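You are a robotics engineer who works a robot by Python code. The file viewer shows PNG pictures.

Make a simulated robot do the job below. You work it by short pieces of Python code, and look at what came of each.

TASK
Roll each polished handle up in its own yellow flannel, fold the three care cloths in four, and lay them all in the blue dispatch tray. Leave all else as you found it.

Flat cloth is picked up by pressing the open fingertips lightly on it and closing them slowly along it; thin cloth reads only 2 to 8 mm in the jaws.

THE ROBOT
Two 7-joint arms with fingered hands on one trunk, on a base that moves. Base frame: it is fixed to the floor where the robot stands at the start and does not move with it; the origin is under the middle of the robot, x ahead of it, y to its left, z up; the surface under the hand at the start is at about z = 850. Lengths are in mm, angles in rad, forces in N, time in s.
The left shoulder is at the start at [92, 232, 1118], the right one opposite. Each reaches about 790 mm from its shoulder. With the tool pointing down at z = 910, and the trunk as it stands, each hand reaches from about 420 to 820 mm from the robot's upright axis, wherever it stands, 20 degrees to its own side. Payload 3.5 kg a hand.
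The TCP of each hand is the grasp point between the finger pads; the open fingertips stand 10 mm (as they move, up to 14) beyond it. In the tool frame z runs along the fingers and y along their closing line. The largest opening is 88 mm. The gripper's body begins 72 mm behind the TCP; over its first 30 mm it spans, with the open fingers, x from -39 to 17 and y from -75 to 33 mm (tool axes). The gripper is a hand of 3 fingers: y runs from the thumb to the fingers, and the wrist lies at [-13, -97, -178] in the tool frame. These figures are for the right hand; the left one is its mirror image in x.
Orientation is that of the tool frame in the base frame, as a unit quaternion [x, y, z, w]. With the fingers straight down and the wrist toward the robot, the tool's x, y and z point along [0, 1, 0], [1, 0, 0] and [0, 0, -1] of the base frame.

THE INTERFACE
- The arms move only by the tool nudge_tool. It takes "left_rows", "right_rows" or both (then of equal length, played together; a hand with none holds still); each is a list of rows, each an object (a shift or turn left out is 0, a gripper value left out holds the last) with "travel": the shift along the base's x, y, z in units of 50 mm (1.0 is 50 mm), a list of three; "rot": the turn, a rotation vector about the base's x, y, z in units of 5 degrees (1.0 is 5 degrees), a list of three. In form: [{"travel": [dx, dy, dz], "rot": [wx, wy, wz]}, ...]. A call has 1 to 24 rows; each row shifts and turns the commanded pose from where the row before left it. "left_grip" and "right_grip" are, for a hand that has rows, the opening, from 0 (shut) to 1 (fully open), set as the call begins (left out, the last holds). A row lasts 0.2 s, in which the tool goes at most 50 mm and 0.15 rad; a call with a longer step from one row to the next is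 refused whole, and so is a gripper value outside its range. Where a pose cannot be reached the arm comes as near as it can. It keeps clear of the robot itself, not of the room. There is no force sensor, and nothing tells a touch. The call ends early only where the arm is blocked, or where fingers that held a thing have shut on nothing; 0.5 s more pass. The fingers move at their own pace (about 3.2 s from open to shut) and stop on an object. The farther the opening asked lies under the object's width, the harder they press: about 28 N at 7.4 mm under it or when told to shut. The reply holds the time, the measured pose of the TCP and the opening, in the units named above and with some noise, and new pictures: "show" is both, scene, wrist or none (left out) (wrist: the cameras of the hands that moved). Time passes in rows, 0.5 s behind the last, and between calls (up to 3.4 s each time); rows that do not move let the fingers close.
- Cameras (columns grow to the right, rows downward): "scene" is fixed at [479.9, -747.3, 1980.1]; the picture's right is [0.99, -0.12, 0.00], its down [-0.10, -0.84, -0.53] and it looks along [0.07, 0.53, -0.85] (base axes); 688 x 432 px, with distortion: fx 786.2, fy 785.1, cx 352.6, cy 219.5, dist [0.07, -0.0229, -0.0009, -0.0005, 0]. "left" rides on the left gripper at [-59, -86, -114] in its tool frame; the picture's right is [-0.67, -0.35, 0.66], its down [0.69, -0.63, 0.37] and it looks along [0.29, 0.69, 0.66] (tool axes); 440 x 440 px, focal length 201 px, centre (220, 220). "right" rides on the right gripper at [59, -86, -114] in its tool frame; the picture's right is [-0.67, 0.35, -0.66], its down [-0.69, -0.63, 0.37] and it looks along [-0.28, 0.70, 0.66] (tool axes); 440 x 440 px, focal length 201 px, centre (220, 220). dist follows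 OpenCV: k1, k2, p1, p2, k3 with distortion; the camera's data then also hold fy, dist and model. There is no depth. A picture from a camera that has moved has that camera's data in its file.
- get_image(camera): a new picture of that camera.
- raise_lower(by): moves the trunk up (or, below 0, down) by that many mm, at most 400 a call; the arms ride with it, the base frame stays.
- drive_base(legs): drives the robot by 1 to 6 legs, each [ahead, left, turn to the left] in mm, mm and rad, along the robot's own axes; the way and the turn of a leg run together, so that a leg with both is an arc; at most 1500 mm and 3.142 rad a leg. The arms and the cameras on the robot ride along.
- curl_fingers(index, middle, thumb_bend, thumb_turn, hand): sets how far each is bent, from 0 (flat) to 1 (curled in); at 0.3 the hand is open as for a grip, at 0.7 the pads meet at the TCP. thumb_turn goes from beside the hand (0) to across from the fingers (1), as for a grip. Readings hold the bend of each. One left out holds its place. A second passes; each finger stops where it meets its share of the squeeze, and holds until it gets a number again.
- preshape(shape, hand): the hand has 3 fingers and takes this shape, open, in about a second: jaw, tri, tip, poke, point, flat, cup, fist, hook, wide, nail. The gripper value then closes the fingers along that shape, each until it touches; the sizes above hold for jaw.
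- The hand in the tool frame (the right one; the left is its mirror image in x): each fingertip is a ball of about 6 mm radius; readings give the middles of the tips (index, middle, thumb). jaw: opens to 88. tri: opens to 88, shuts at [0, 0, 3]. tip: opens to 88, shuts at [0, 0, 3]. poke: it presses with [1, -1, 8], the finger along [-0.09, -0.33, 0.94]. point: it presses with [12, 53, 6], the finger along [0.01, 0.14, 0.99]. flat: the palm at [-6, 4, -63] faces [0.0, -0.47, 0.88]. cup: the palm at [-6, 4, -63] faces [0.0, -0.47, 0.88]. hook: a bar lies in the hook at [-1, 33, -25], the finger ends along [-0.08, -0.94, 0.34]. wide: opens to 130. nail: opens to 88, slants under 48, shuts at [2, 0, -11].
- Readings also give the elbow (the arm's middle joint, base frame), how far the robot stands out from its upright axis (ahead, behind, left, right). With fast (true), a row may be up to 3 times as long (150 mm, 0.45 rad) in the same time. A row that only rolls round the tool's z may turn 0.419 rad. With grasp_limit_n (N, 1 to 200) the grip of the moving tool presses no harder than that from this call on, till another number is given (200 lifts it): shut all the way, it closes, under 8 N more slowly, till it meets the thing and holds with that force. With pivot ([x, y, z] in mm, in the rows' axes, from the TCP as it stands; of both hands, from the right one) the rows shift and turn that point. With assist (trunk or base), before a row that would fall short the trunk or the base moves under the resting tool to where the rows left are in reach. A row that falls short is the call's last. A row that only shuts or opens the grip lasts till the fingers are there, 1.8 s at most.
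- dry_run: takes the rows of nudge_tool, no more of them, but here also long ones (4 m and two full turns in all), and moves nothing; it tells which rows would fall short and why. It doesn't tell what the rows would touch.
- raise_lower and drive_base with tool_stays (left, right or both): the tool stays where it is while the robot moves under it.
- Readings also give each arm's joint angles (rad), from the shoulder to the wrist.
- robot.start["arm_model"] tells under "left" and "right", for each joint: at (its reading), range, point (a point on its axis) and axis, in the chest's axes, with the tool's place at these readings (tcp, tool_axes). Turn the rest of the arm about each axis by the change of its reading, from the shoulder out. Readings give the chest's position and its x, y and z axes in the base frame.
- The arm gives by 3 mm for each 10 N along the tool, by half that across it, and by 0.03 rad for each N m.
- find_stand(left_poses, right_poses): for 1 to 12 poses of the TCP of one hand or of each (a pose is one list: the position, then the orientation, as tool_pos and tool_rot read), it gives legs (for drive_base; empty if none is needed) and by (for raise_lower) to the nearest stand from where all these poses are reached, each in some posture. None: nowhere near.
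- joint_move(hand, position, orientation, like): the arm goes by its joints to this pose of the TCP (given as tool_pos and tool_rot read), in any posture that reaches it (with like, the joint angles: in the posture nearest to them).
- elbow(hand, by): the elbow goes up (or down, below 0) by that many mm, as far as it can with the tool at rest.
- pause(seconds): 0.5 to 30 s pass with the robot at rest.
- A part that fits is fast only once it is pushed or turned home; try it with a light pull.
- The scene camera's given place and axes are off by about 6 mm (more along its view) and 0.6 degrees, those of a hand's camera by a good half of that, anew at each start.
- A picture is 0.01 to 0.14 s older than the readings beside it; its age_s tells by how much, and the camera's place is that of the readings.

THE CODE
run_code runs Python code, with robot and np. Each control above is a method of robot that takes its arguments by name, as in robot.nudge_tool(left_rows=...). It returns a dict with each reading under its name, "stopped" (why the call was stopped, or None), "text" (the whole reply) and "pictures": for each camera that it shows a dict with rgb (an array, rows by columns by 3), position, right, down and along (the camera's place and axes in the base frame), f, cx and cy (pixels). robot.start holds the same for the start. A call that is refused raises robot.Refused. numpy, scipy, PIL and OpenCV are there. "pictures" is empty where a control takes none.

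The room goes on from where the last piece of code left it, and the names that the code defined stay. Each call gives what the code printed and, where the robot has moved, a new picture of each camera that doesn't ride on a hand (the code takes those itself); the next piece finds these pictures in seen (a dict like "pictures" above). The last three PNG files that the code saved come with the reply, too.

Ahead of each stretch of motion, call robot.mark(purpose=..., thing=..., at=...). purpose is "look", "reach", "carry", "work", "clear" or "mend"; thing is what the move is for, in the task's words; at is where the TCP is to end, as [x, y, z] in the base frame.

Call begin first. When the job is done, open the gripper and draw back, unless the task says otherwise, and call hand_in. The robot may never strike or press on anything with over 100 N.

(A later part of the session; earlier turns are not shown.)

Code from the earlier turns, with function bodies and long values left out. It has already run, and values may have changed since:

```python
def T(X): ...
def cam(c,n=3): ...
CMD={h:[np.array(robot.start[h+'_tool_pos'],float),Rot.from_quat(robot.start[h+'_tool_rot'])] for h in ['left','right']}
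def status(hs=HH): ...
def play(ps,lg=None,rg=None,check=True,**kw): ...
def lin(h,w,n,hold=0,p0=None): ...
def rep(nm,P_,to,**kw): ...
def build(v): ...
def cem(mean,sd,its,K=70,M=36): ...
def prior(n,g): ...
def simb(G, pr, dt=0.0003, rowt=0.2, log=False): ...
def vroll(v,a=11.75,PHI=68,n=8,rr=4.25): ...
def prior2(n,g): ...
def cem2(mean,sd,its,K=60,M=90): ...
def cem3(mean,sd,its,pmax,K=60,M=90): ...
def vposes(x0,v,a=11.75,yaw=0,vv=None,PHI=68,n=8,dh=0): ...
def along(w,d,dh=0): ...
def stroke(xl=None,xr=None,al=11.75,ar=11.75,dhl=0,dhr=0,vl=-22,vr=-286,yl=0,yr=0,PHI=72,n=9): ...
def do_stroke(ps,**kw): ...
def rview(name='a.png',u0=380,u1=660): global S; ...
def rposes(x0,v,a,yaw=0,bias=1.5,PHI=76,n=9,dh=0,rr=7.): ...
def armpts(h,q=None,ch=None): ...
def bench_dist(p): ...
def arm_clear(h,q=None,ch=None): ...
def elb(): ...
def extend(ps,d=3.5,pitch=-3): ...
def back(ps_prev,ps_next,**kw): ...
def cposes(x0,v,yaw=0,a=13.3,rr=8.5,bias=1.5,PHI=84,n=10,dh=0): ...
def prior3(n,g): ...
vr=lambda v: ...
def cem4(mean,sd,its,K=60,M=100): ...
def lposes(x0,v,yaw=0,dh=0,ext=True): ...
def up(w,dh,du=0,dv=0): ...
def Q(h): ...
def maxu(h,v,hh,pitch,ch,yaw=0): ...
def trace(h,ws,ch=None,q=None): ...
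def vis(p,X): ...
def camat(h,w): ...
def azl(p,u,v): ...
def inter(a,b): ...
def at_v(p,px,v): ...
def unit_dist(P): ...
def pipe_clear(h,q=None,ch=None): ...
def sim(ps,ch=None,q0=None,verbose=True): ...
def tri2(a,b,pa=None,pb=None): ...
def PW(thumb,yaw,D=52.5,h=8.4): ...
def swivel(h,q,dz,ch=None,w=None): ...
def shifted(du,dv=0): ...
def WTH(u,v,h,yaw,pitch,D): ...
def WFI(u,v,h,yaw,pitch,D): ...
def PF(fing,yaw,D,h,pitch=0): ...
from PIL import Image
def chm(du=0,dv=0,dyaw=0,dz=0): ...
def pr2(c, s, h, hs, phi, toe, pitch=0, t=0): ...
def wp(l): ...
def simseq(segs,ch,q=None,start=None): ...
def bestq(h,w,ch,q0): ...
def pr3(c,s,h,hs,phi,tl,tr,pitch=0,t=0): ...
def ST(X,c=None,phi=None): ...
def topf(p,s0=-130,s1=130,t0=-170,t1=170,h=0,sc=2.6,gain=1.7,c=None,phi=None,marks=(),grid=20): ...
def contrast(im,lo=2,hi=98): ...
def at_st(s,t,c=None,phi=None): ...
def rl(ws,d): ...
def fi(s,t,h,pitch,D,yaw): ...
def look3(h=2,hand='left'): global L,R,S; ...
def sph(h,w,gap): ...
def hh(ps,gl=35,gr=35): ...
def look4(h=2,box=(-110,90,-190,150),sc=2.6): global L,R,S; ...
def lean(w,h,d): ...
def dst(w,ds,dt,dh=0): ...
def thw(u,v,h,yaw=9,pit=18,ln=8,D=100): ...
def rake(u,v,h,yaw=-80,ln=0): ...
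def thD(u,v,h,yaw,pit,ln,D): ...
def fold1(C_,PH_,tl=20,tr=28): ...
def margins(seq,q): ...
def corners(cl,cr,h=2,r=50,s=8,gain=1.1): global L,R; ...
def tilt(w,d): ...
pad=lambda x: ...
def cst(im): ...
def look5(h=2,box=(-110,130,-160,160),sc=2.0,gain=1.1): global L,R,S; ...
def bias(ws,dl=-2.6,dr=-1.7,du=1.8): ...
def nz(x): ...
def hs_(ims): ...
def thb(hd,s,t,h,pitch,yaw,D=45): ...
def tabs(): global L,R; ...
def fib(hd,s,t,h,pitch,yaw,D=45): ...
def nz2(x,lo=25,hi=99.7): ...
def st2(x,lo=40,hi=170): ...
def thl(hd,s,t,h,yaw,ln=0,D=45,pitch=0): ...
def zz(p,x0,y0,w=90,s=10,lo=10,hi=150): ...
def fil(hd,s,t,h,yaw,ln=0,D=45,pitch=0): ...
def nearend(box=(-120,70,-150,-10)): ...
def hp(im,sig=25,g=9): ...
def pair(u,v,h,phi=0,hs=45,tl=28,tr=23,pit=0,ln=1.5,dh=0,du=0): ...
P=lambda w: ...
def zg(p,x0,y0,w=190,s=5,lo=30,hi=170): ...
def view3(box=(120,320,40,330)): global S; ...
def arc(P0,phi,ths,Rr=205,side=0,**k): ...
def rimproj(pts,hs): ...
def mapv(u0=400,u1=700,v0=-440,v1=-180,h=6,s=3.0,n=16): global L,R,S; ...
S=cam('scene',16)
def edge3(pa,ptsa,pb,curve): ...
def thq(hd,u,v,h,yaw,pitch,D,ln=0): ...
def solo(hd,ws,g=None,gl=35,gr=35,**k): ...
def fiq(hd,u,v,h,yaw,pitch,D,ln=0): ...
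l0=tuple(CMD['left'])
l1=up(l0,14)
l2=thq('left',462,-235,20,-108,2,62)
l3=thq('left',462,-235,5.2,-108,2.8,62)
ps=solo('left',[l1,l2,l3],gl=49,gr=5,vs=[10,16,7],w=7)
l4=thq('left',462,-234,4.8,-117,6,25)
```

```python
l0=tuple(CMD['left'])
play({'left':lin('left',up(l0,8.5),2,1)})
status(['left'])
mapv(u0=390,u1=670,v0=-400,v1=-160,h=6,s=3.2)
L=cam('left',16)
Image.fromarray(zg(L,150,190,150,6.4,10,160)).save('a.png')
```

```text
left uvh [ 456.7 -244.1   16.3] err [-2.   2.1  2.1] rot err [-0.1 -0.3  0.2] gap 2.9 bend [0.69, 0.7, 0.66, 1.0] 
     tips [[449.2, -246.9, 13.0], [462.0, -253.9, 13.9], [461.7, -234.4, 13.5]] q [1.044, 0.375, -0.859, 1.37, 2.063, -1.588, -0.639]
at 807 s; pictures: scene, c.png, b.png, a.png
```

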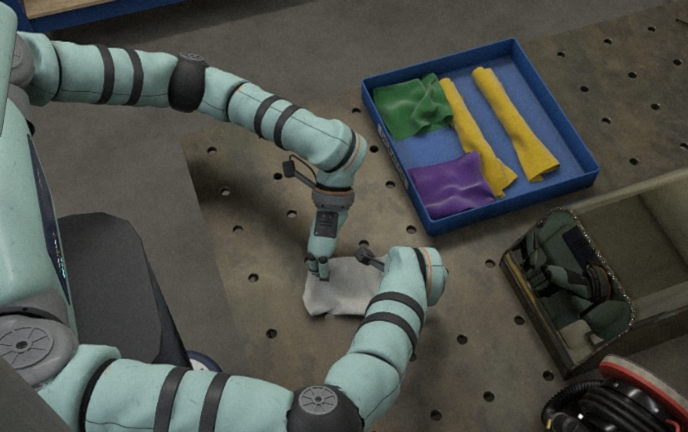

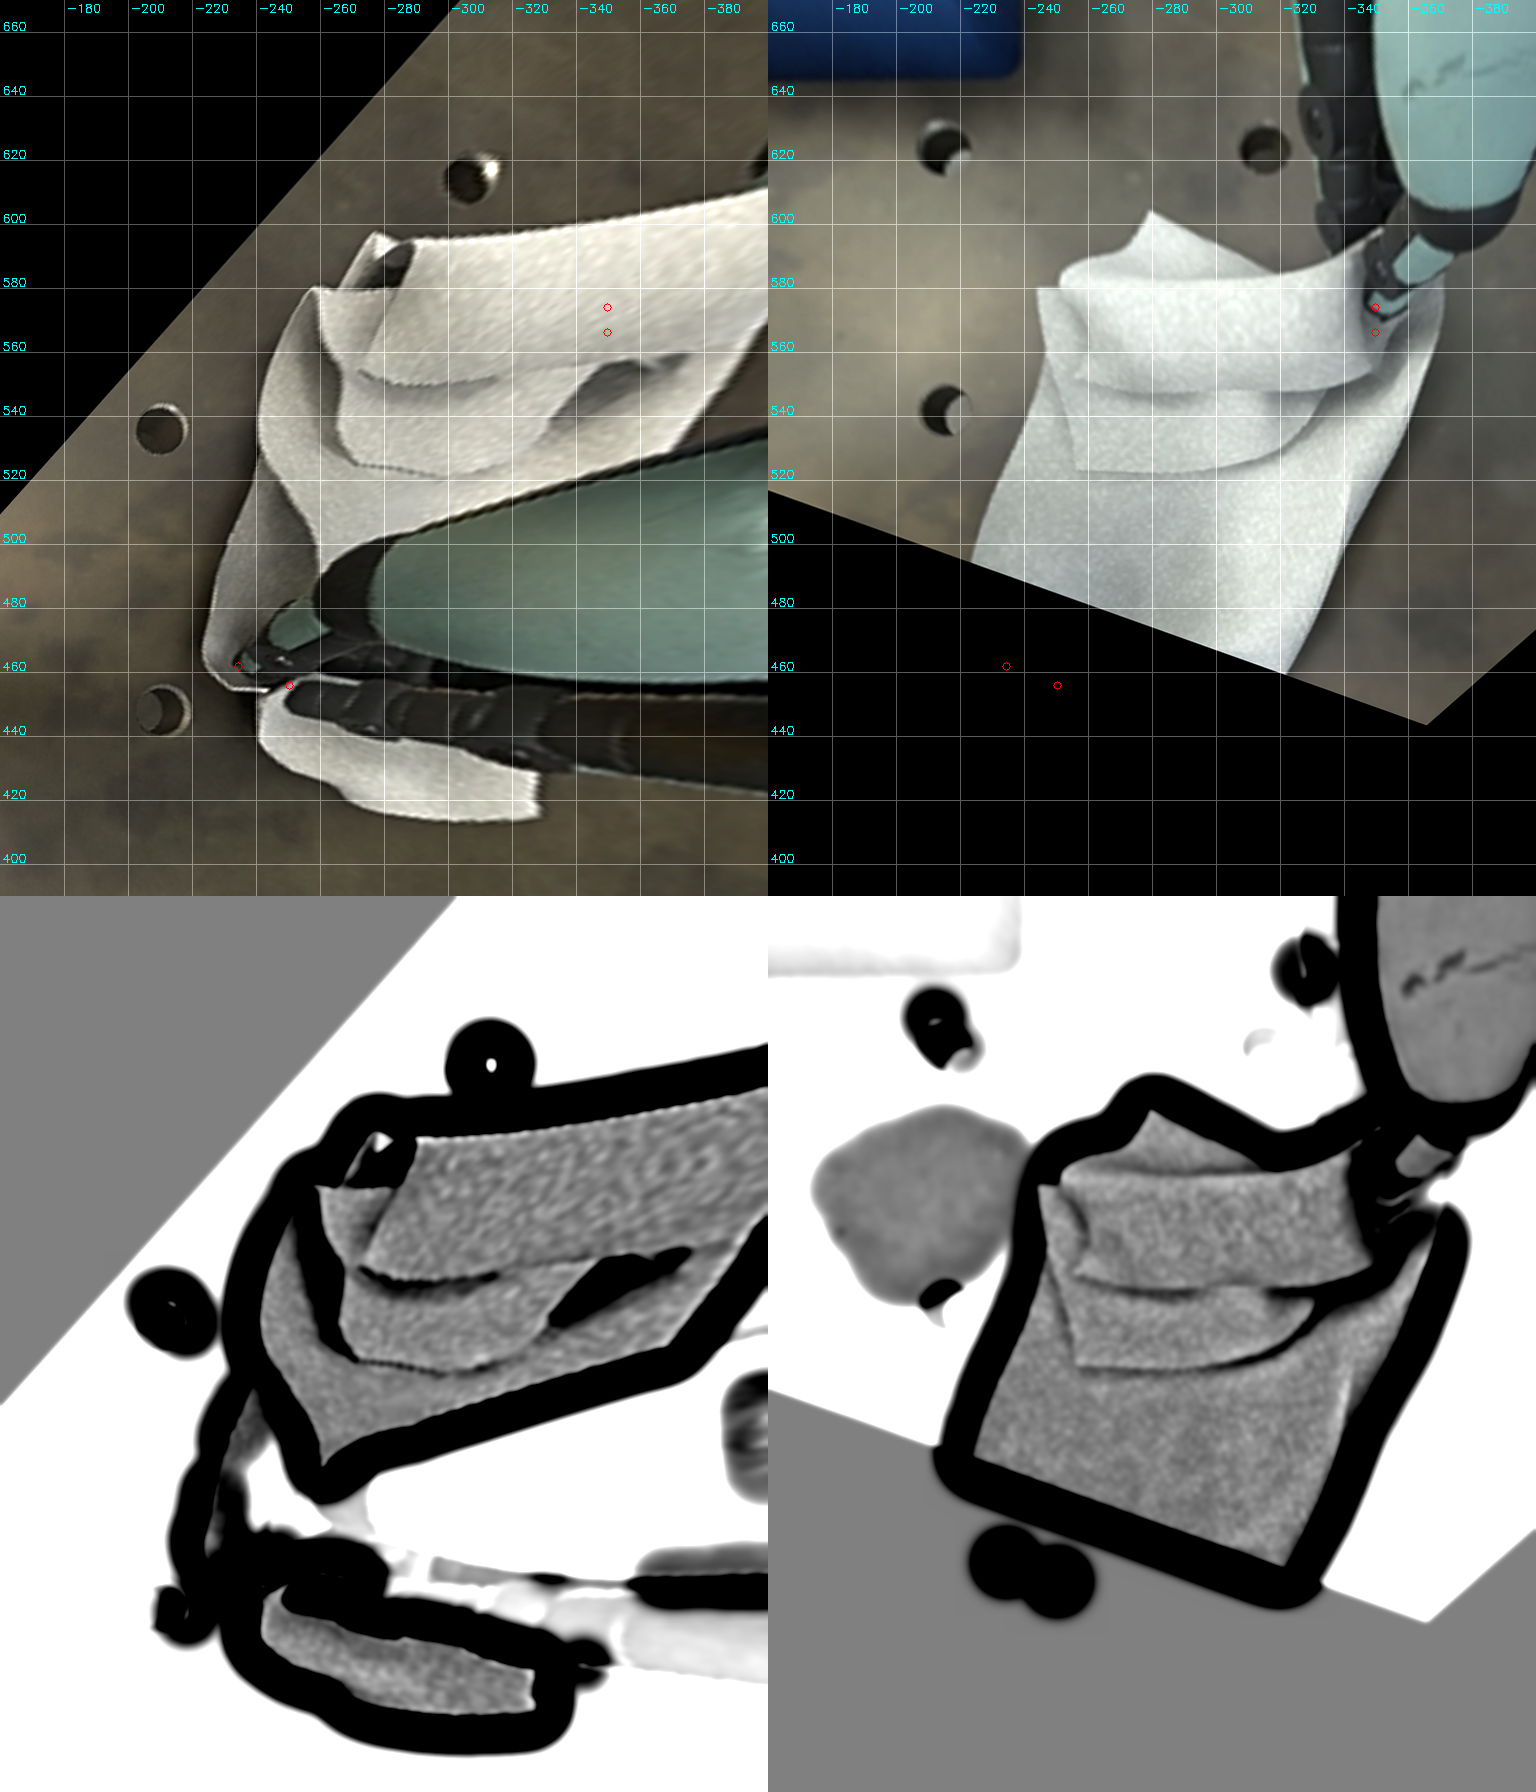

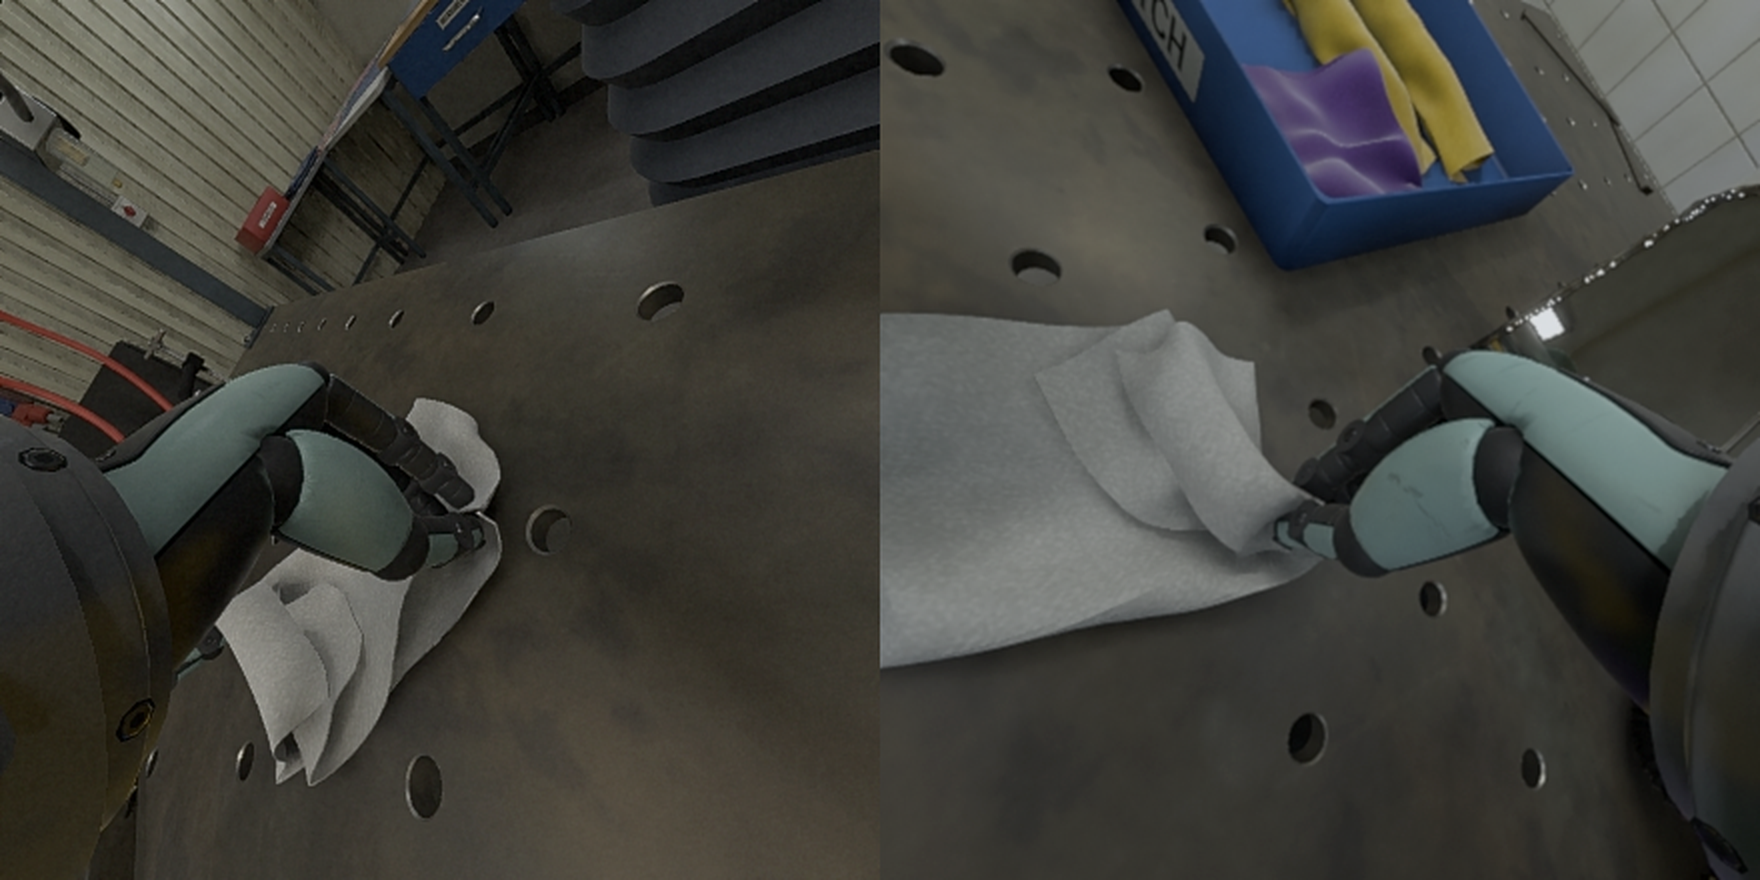

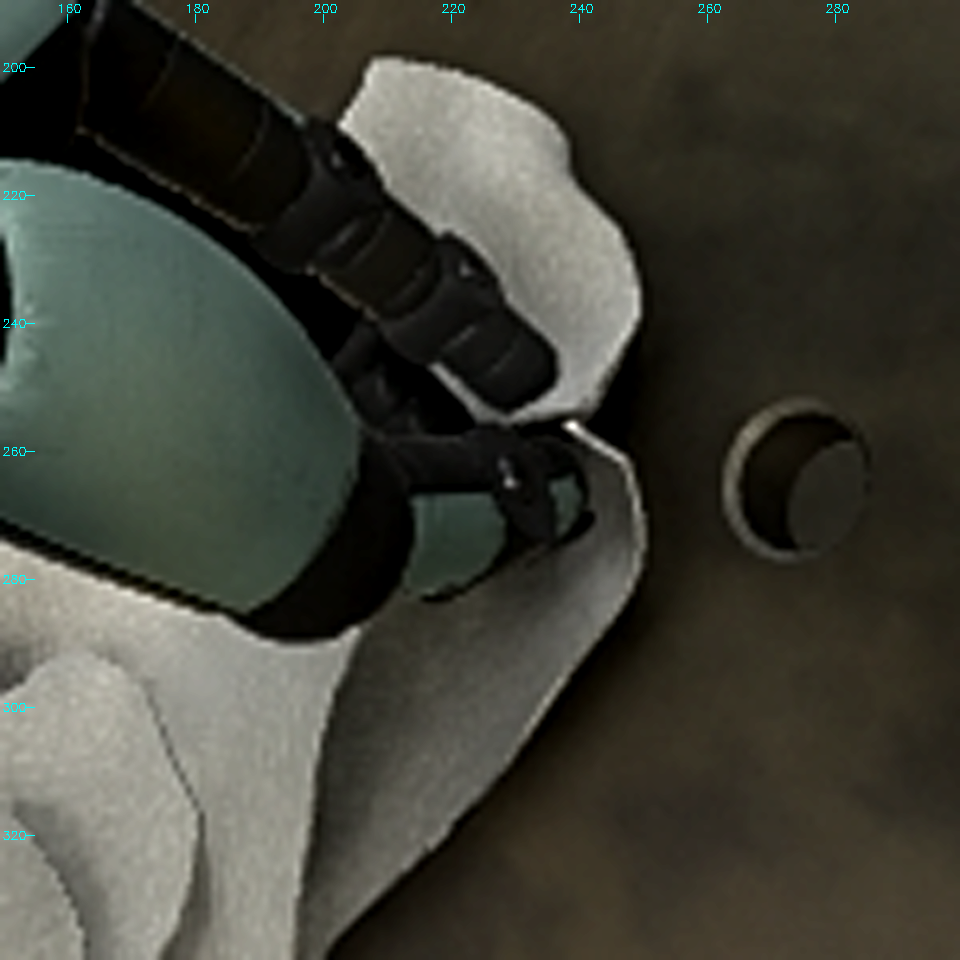

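```python
la=thq('left',461,-235,4.8,-115,22,18);lb=thq('left',461,-235,4.8,-112,28,46)
ps=solo('left',[la],gl=10,gr=5,v=5,w=6)
play(ps)
play({'left':lin('left',lb,5,2)},33,None)
status(['left'])
mapv(u0=390,u1=670,v0=-400,v1=-160,h=6,s=3.2)
L=cam('left',16)
Image.fromarray(zg(L,150,170,160,6,10,160)).save('a.png')
```

```text
hh (np.float64(85.9), 0, 6, 0)
left 4 err 0 margin 0.64 bench 122 pipe 648 dq 0.07 q [ 0.93  0.33 -0.71  1.22  2.23 -1.6  -0.86] elbow [315.  75. 136.]
left uvh [ 454.1 -252.2   20.8] err [-1.9  2.1  5.9] rot err [-0.3 -0.2 -0.1] gap 33.7 bend [0.55, 0.55, 0.53, 1.0] 
     tips [[441.0, -269.5, 27.8], [455.7, -275.8, 28.3], [461.5, -233.6, 8.1]] q [0.876, 0.339, -0.682, 1.285, 2.257, -1.527, -0.876]
at 810 s; pictures: scene, c.png, b.png, a.png
```

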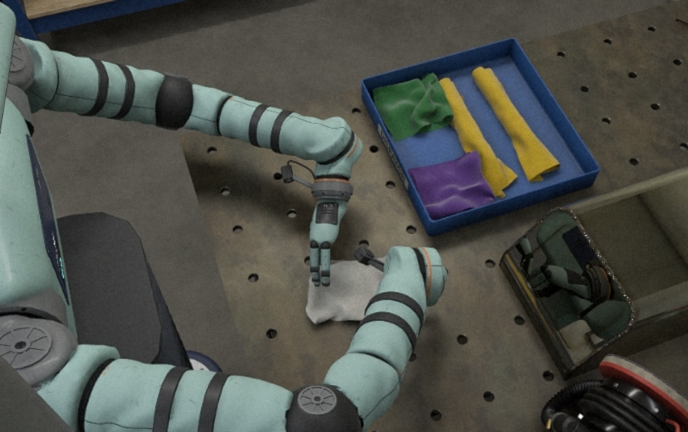

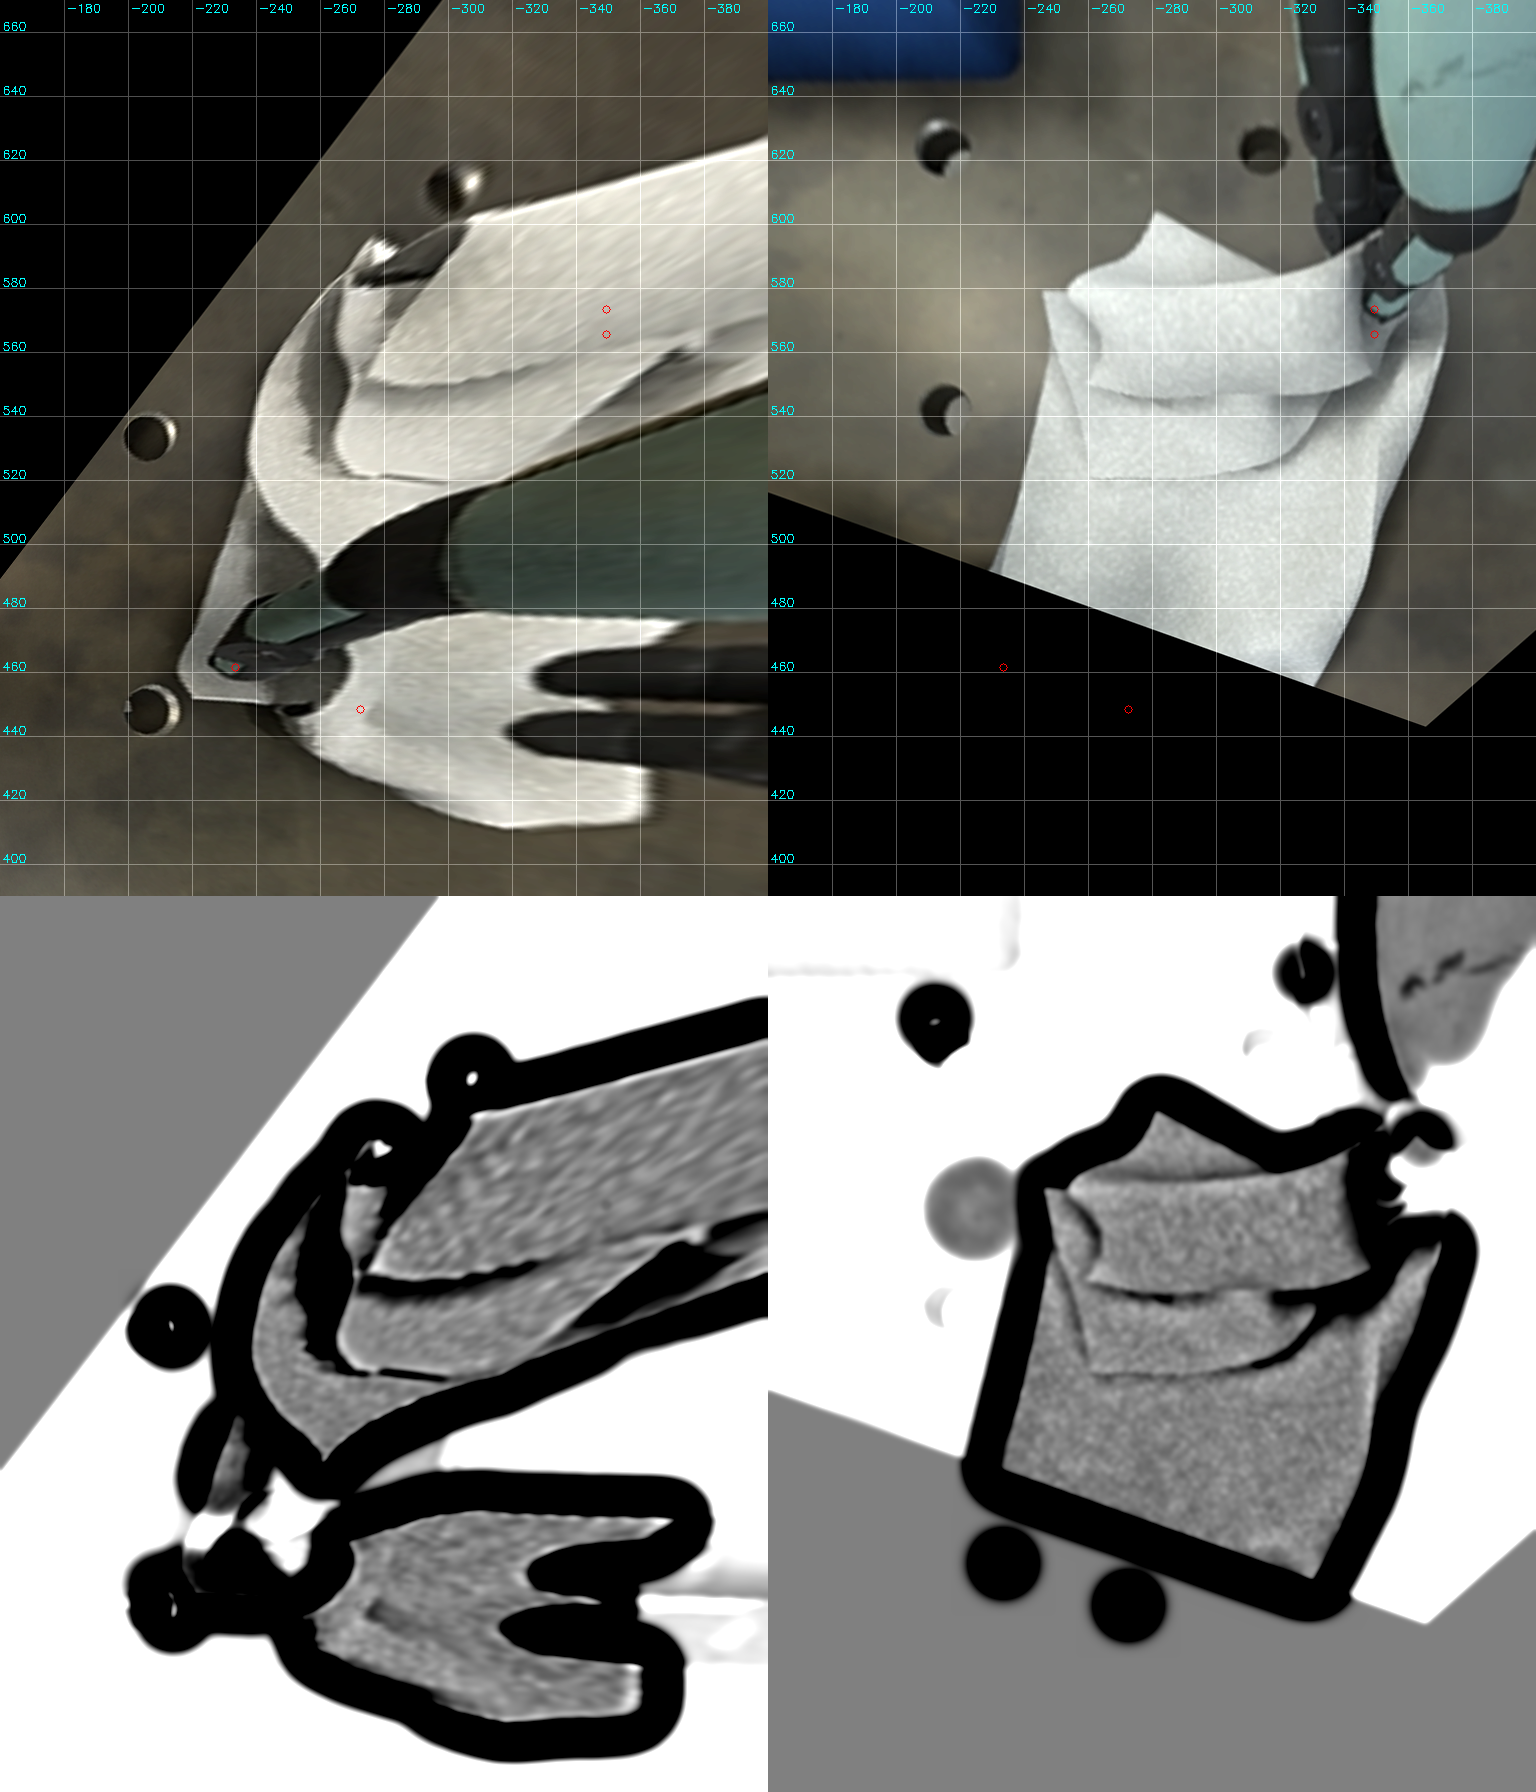

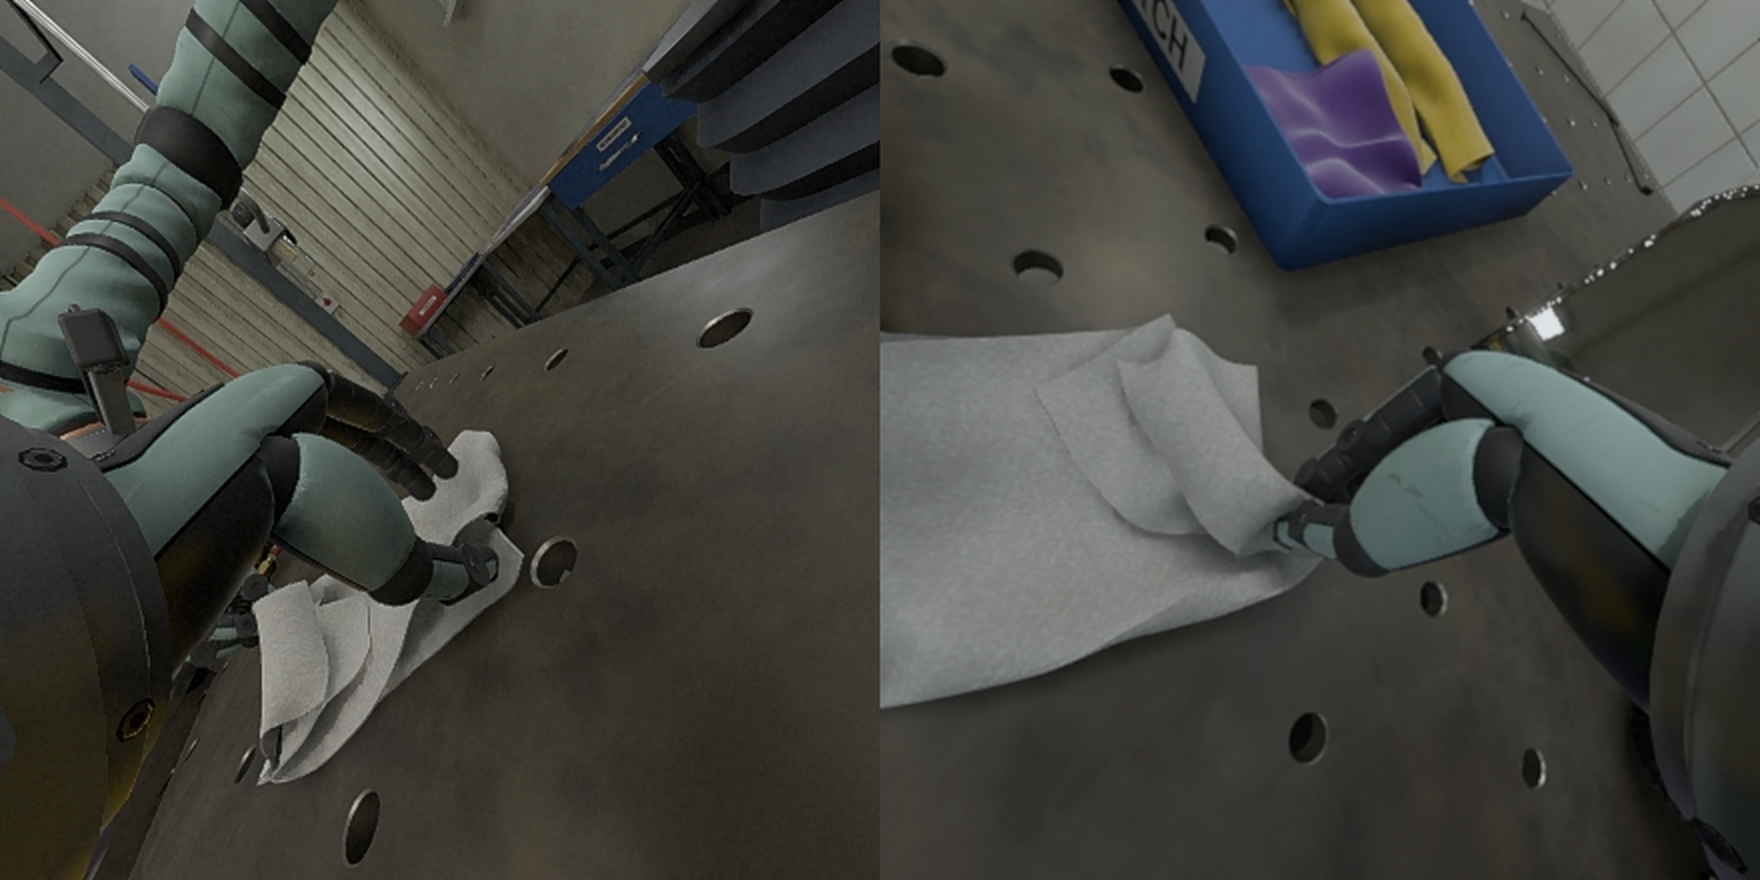

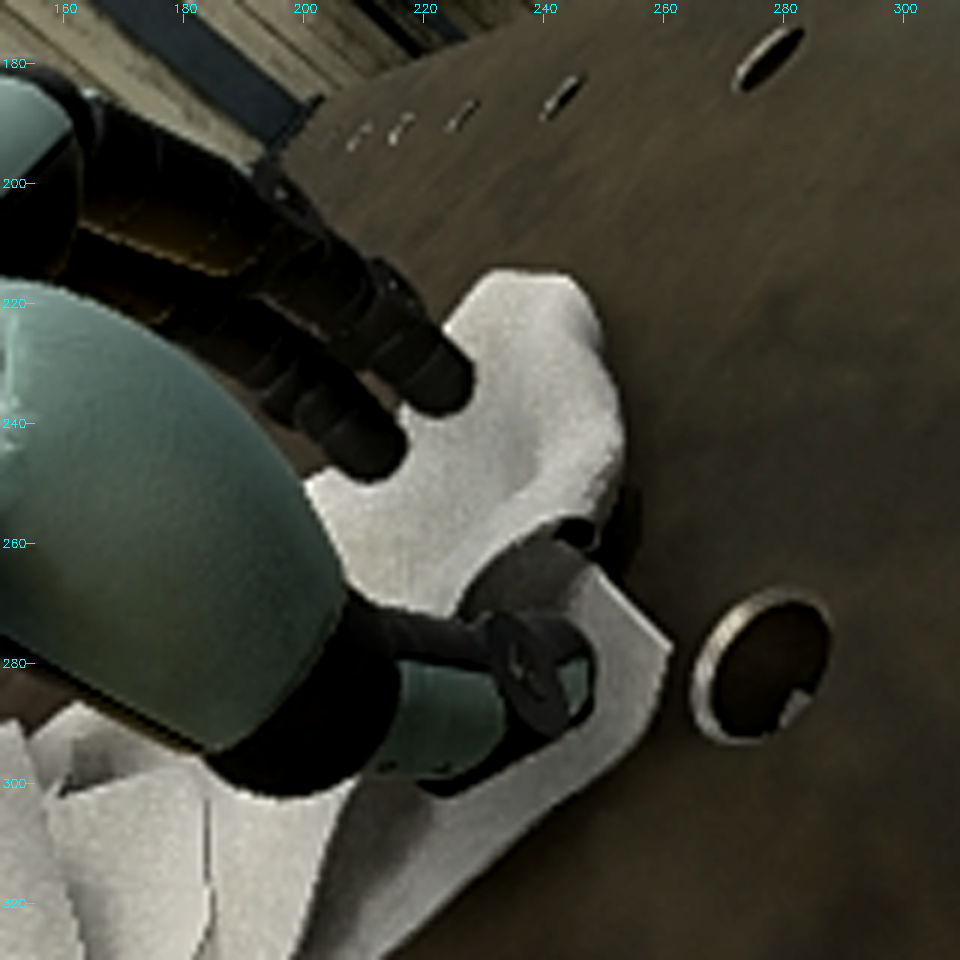

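```python
la=thq('left',460,-243,8.0,-110,32,46);lb=thq('left',459,-251,13.5,-108,34,46)
ps=solo('left',[la,lb],gl=33,gr=5,v=5,w=6)
robot.mark(purpose='mend',thing='white care cloth (take the upper tail corner alone)',at=[float(x) for x in lb[0]])
play(ps)
status(['left'])
mapv(u0=390,u1=670,v0=-400,v1=-160,h=6,s=3.2)
L=cam('left',16);print(T(L['position']))
Image.fromarray(zg(L,150,170,160,6,10,160)).save('a.png')
```

```text
hh (np.float64(78.5), 4, 6, 0)
left 5 err 0 margin 0.60 bench 97 pipe 676 dq 0.06 q [ 0.82  0.27 -0.6   1.25  2.23 -1.49 -0.9 ] elbow [292.  68. 111.]
left uvh [ 453.4 -267.1   28. ] err [-2.3  2.3  2.4] rot err [ 0.1 -0.2  0.1] gap 32.3 bend [0.55, 0.55, 0.55, 1.0] 
     tips [[441.8, -284.5, 37.1], [457.0, -289.8, 37.5], [459.7, -247.9, 10.4]] q [0.822, 0.311, -0.639, 1.311, 2.241, -1.445, -0.895]
[ 441.08 -118.96   73.24]
at 811 s; pictures: scene, c.png, b.png, a.png
```

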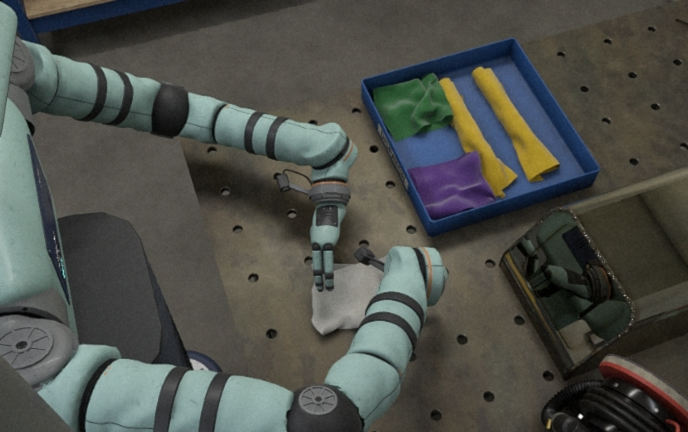

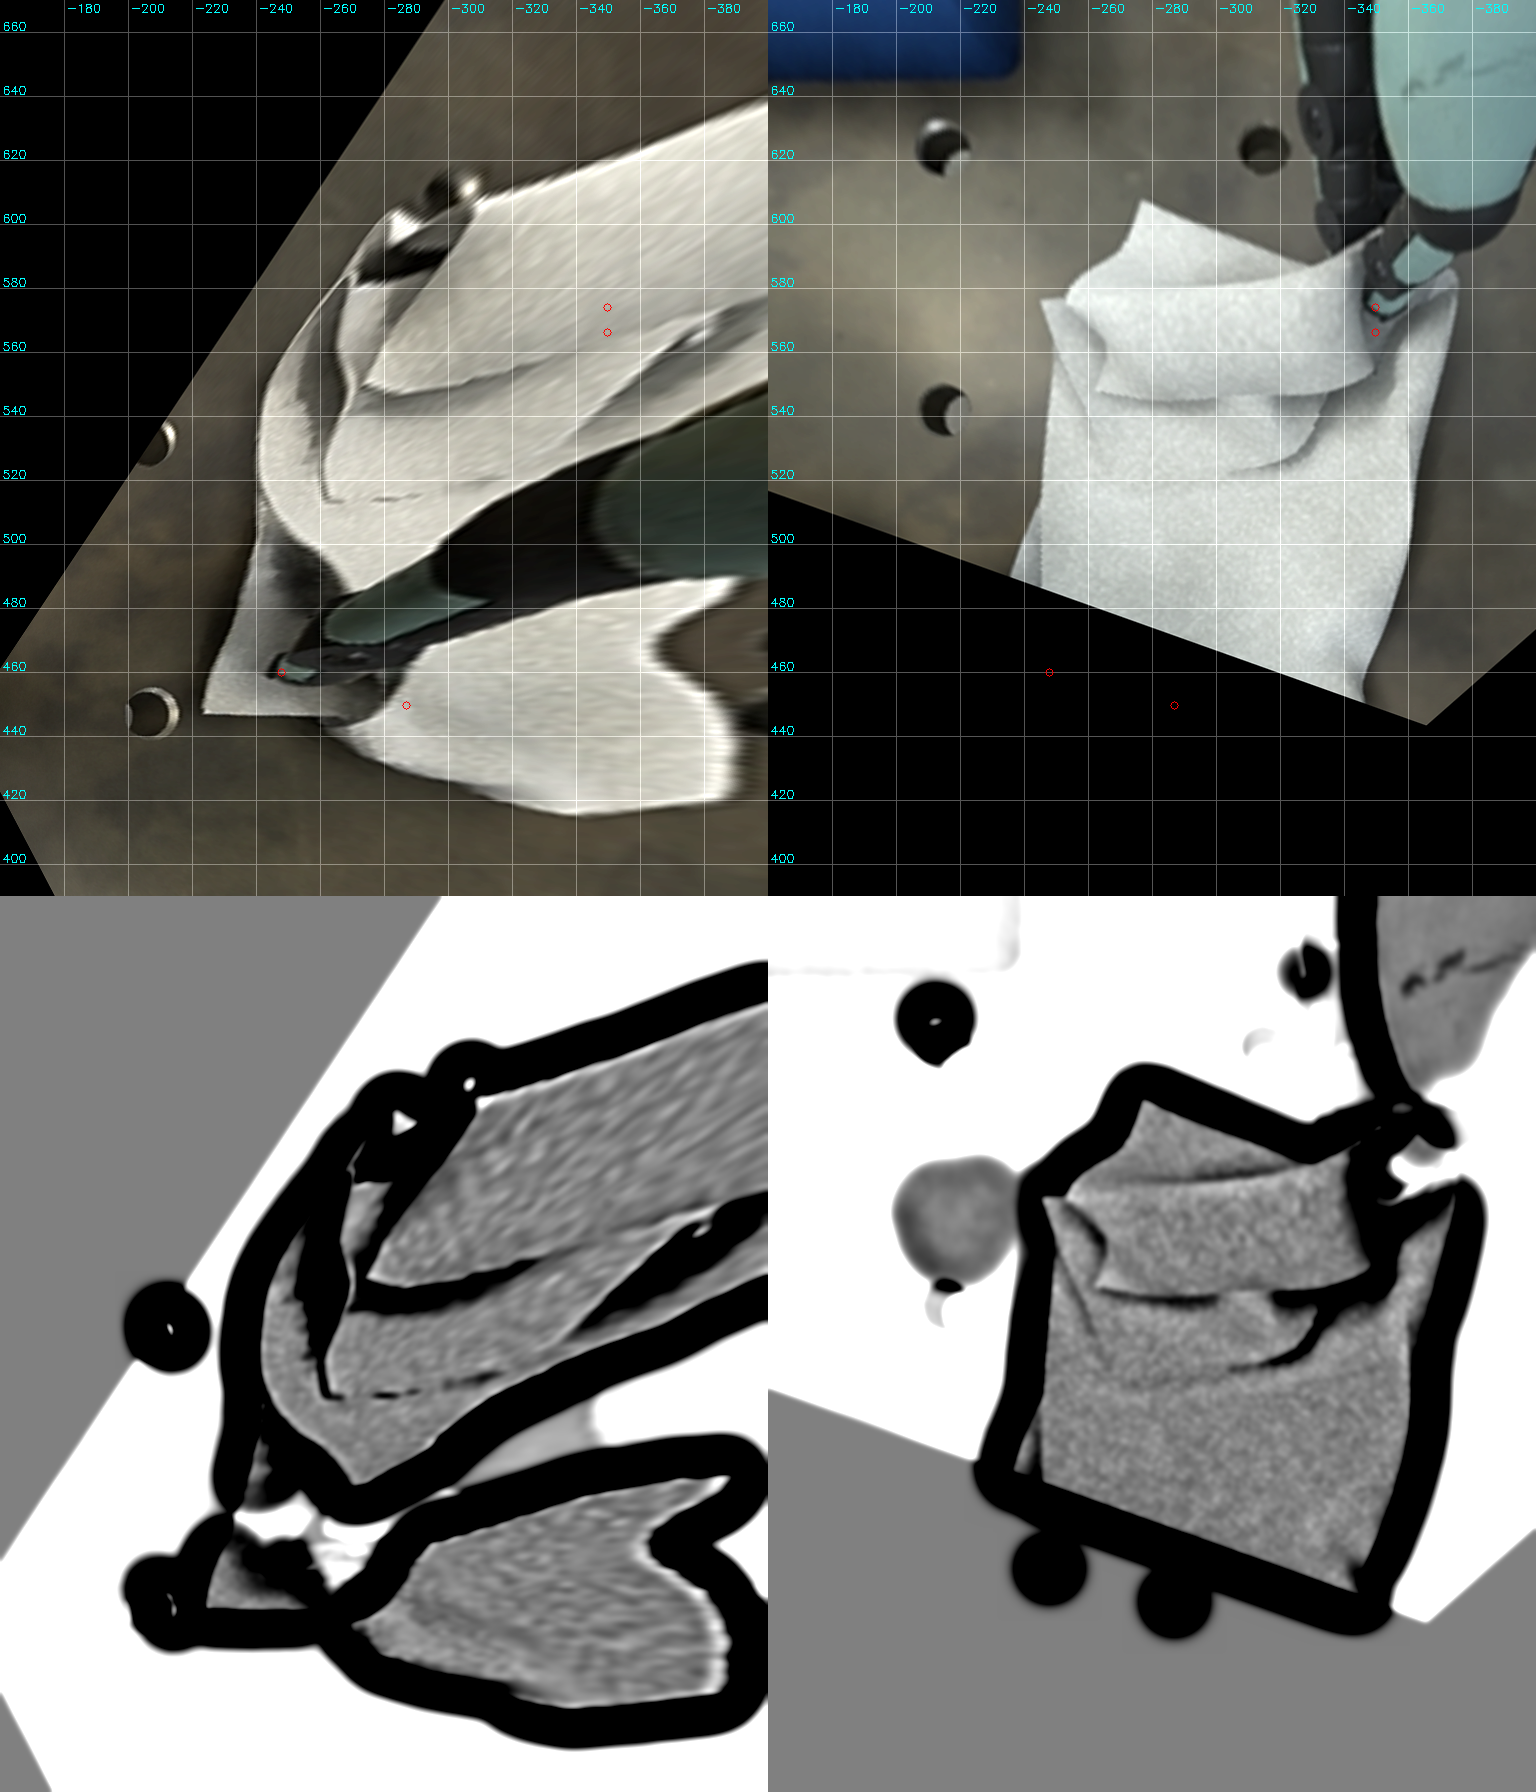

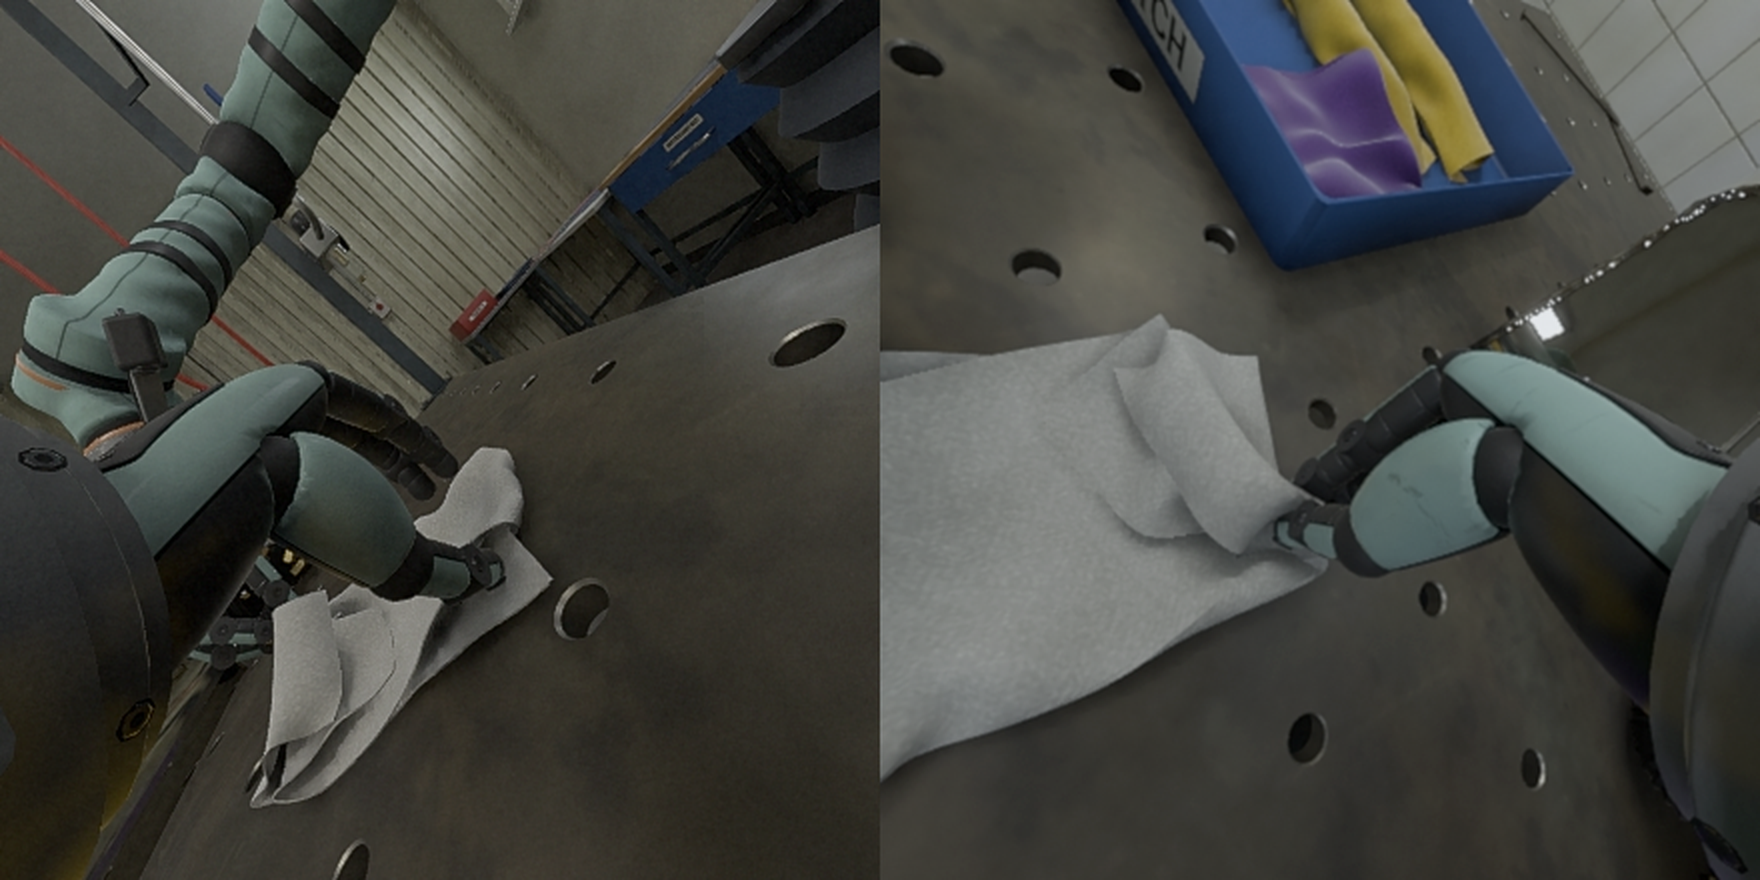

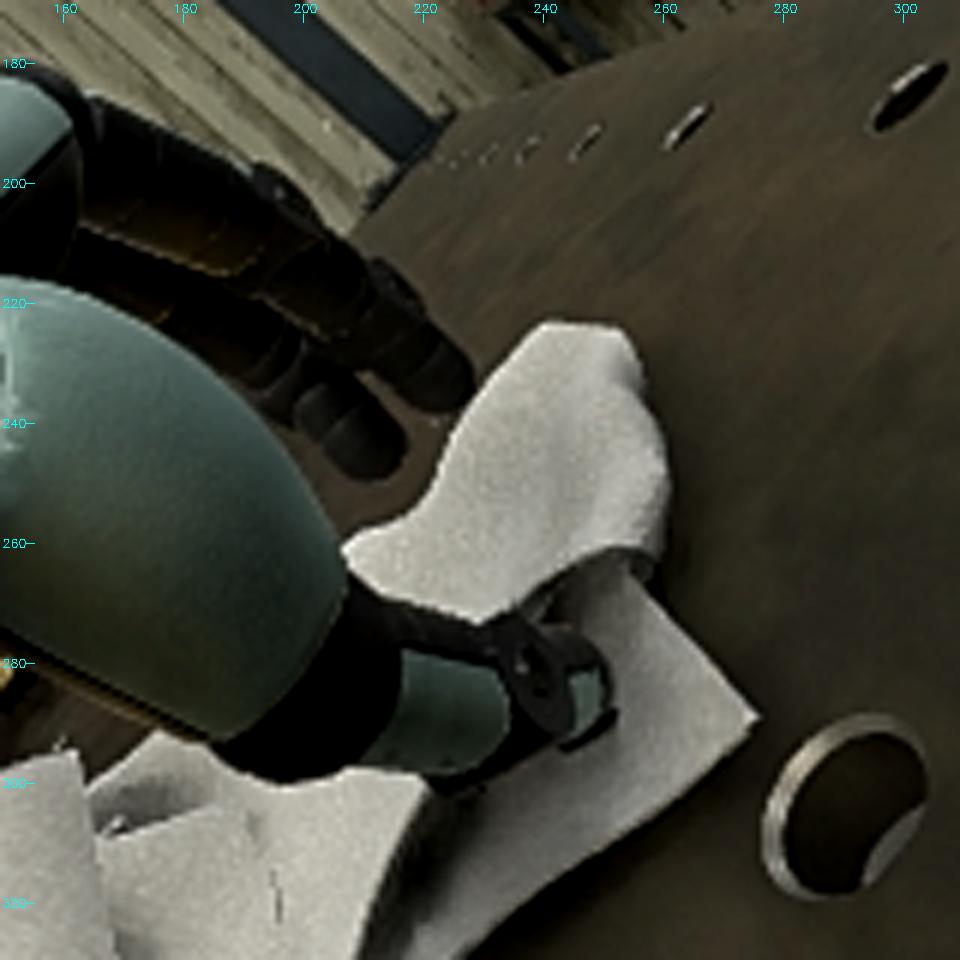

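```python
import inspect
status()
```

```text
left uvh [ 453.4 -267.1   28. ] err [-2.3  2.3  2.4] rot err [ 0.1 -0.2  0.1] gap 32.3 bend [0.55, 0.55, 0.55, 1.0] 
     tips [[441.8, -284.5, 37.1], [457.0, -289.8, 37.5], [459.7, -247.9, 10.4]] q [0.822, 0.311, -0.639, 1.311, 2.241, -1.445, -0.895]
right uvh [ 573.8 -348.    30.9] err [-1.2  0.   2.4] rot err [ 0.4  0.1 -0.2] gap 0.0 bend [0.7, 0.72, 0.69, 1.0] 
     tips [[572.1, -342.1, 29.0], [575.6, -357.5, 27.3], [566.0, -349.7, 29.8]] q [1.536, 0.935, -1.66, 1.532, 1.721, -0.852, 0.848]
at 811 s; pictures: none, as the robot has not moved
```

```python
mapv(380,640,-420,-160,h=6,s=3.2)
Image.fromarray(S['rgb'] if isinstance(S,dict) and S['rgb'].dtype==np.uint8 else np.clip(S['rgb'],0,255).astype(np.uint8)).resize((1376,864),Image.BICUBIC).save('a.png')
```

```text
at 811 s; pictures: c.png, b.png, a.png
```

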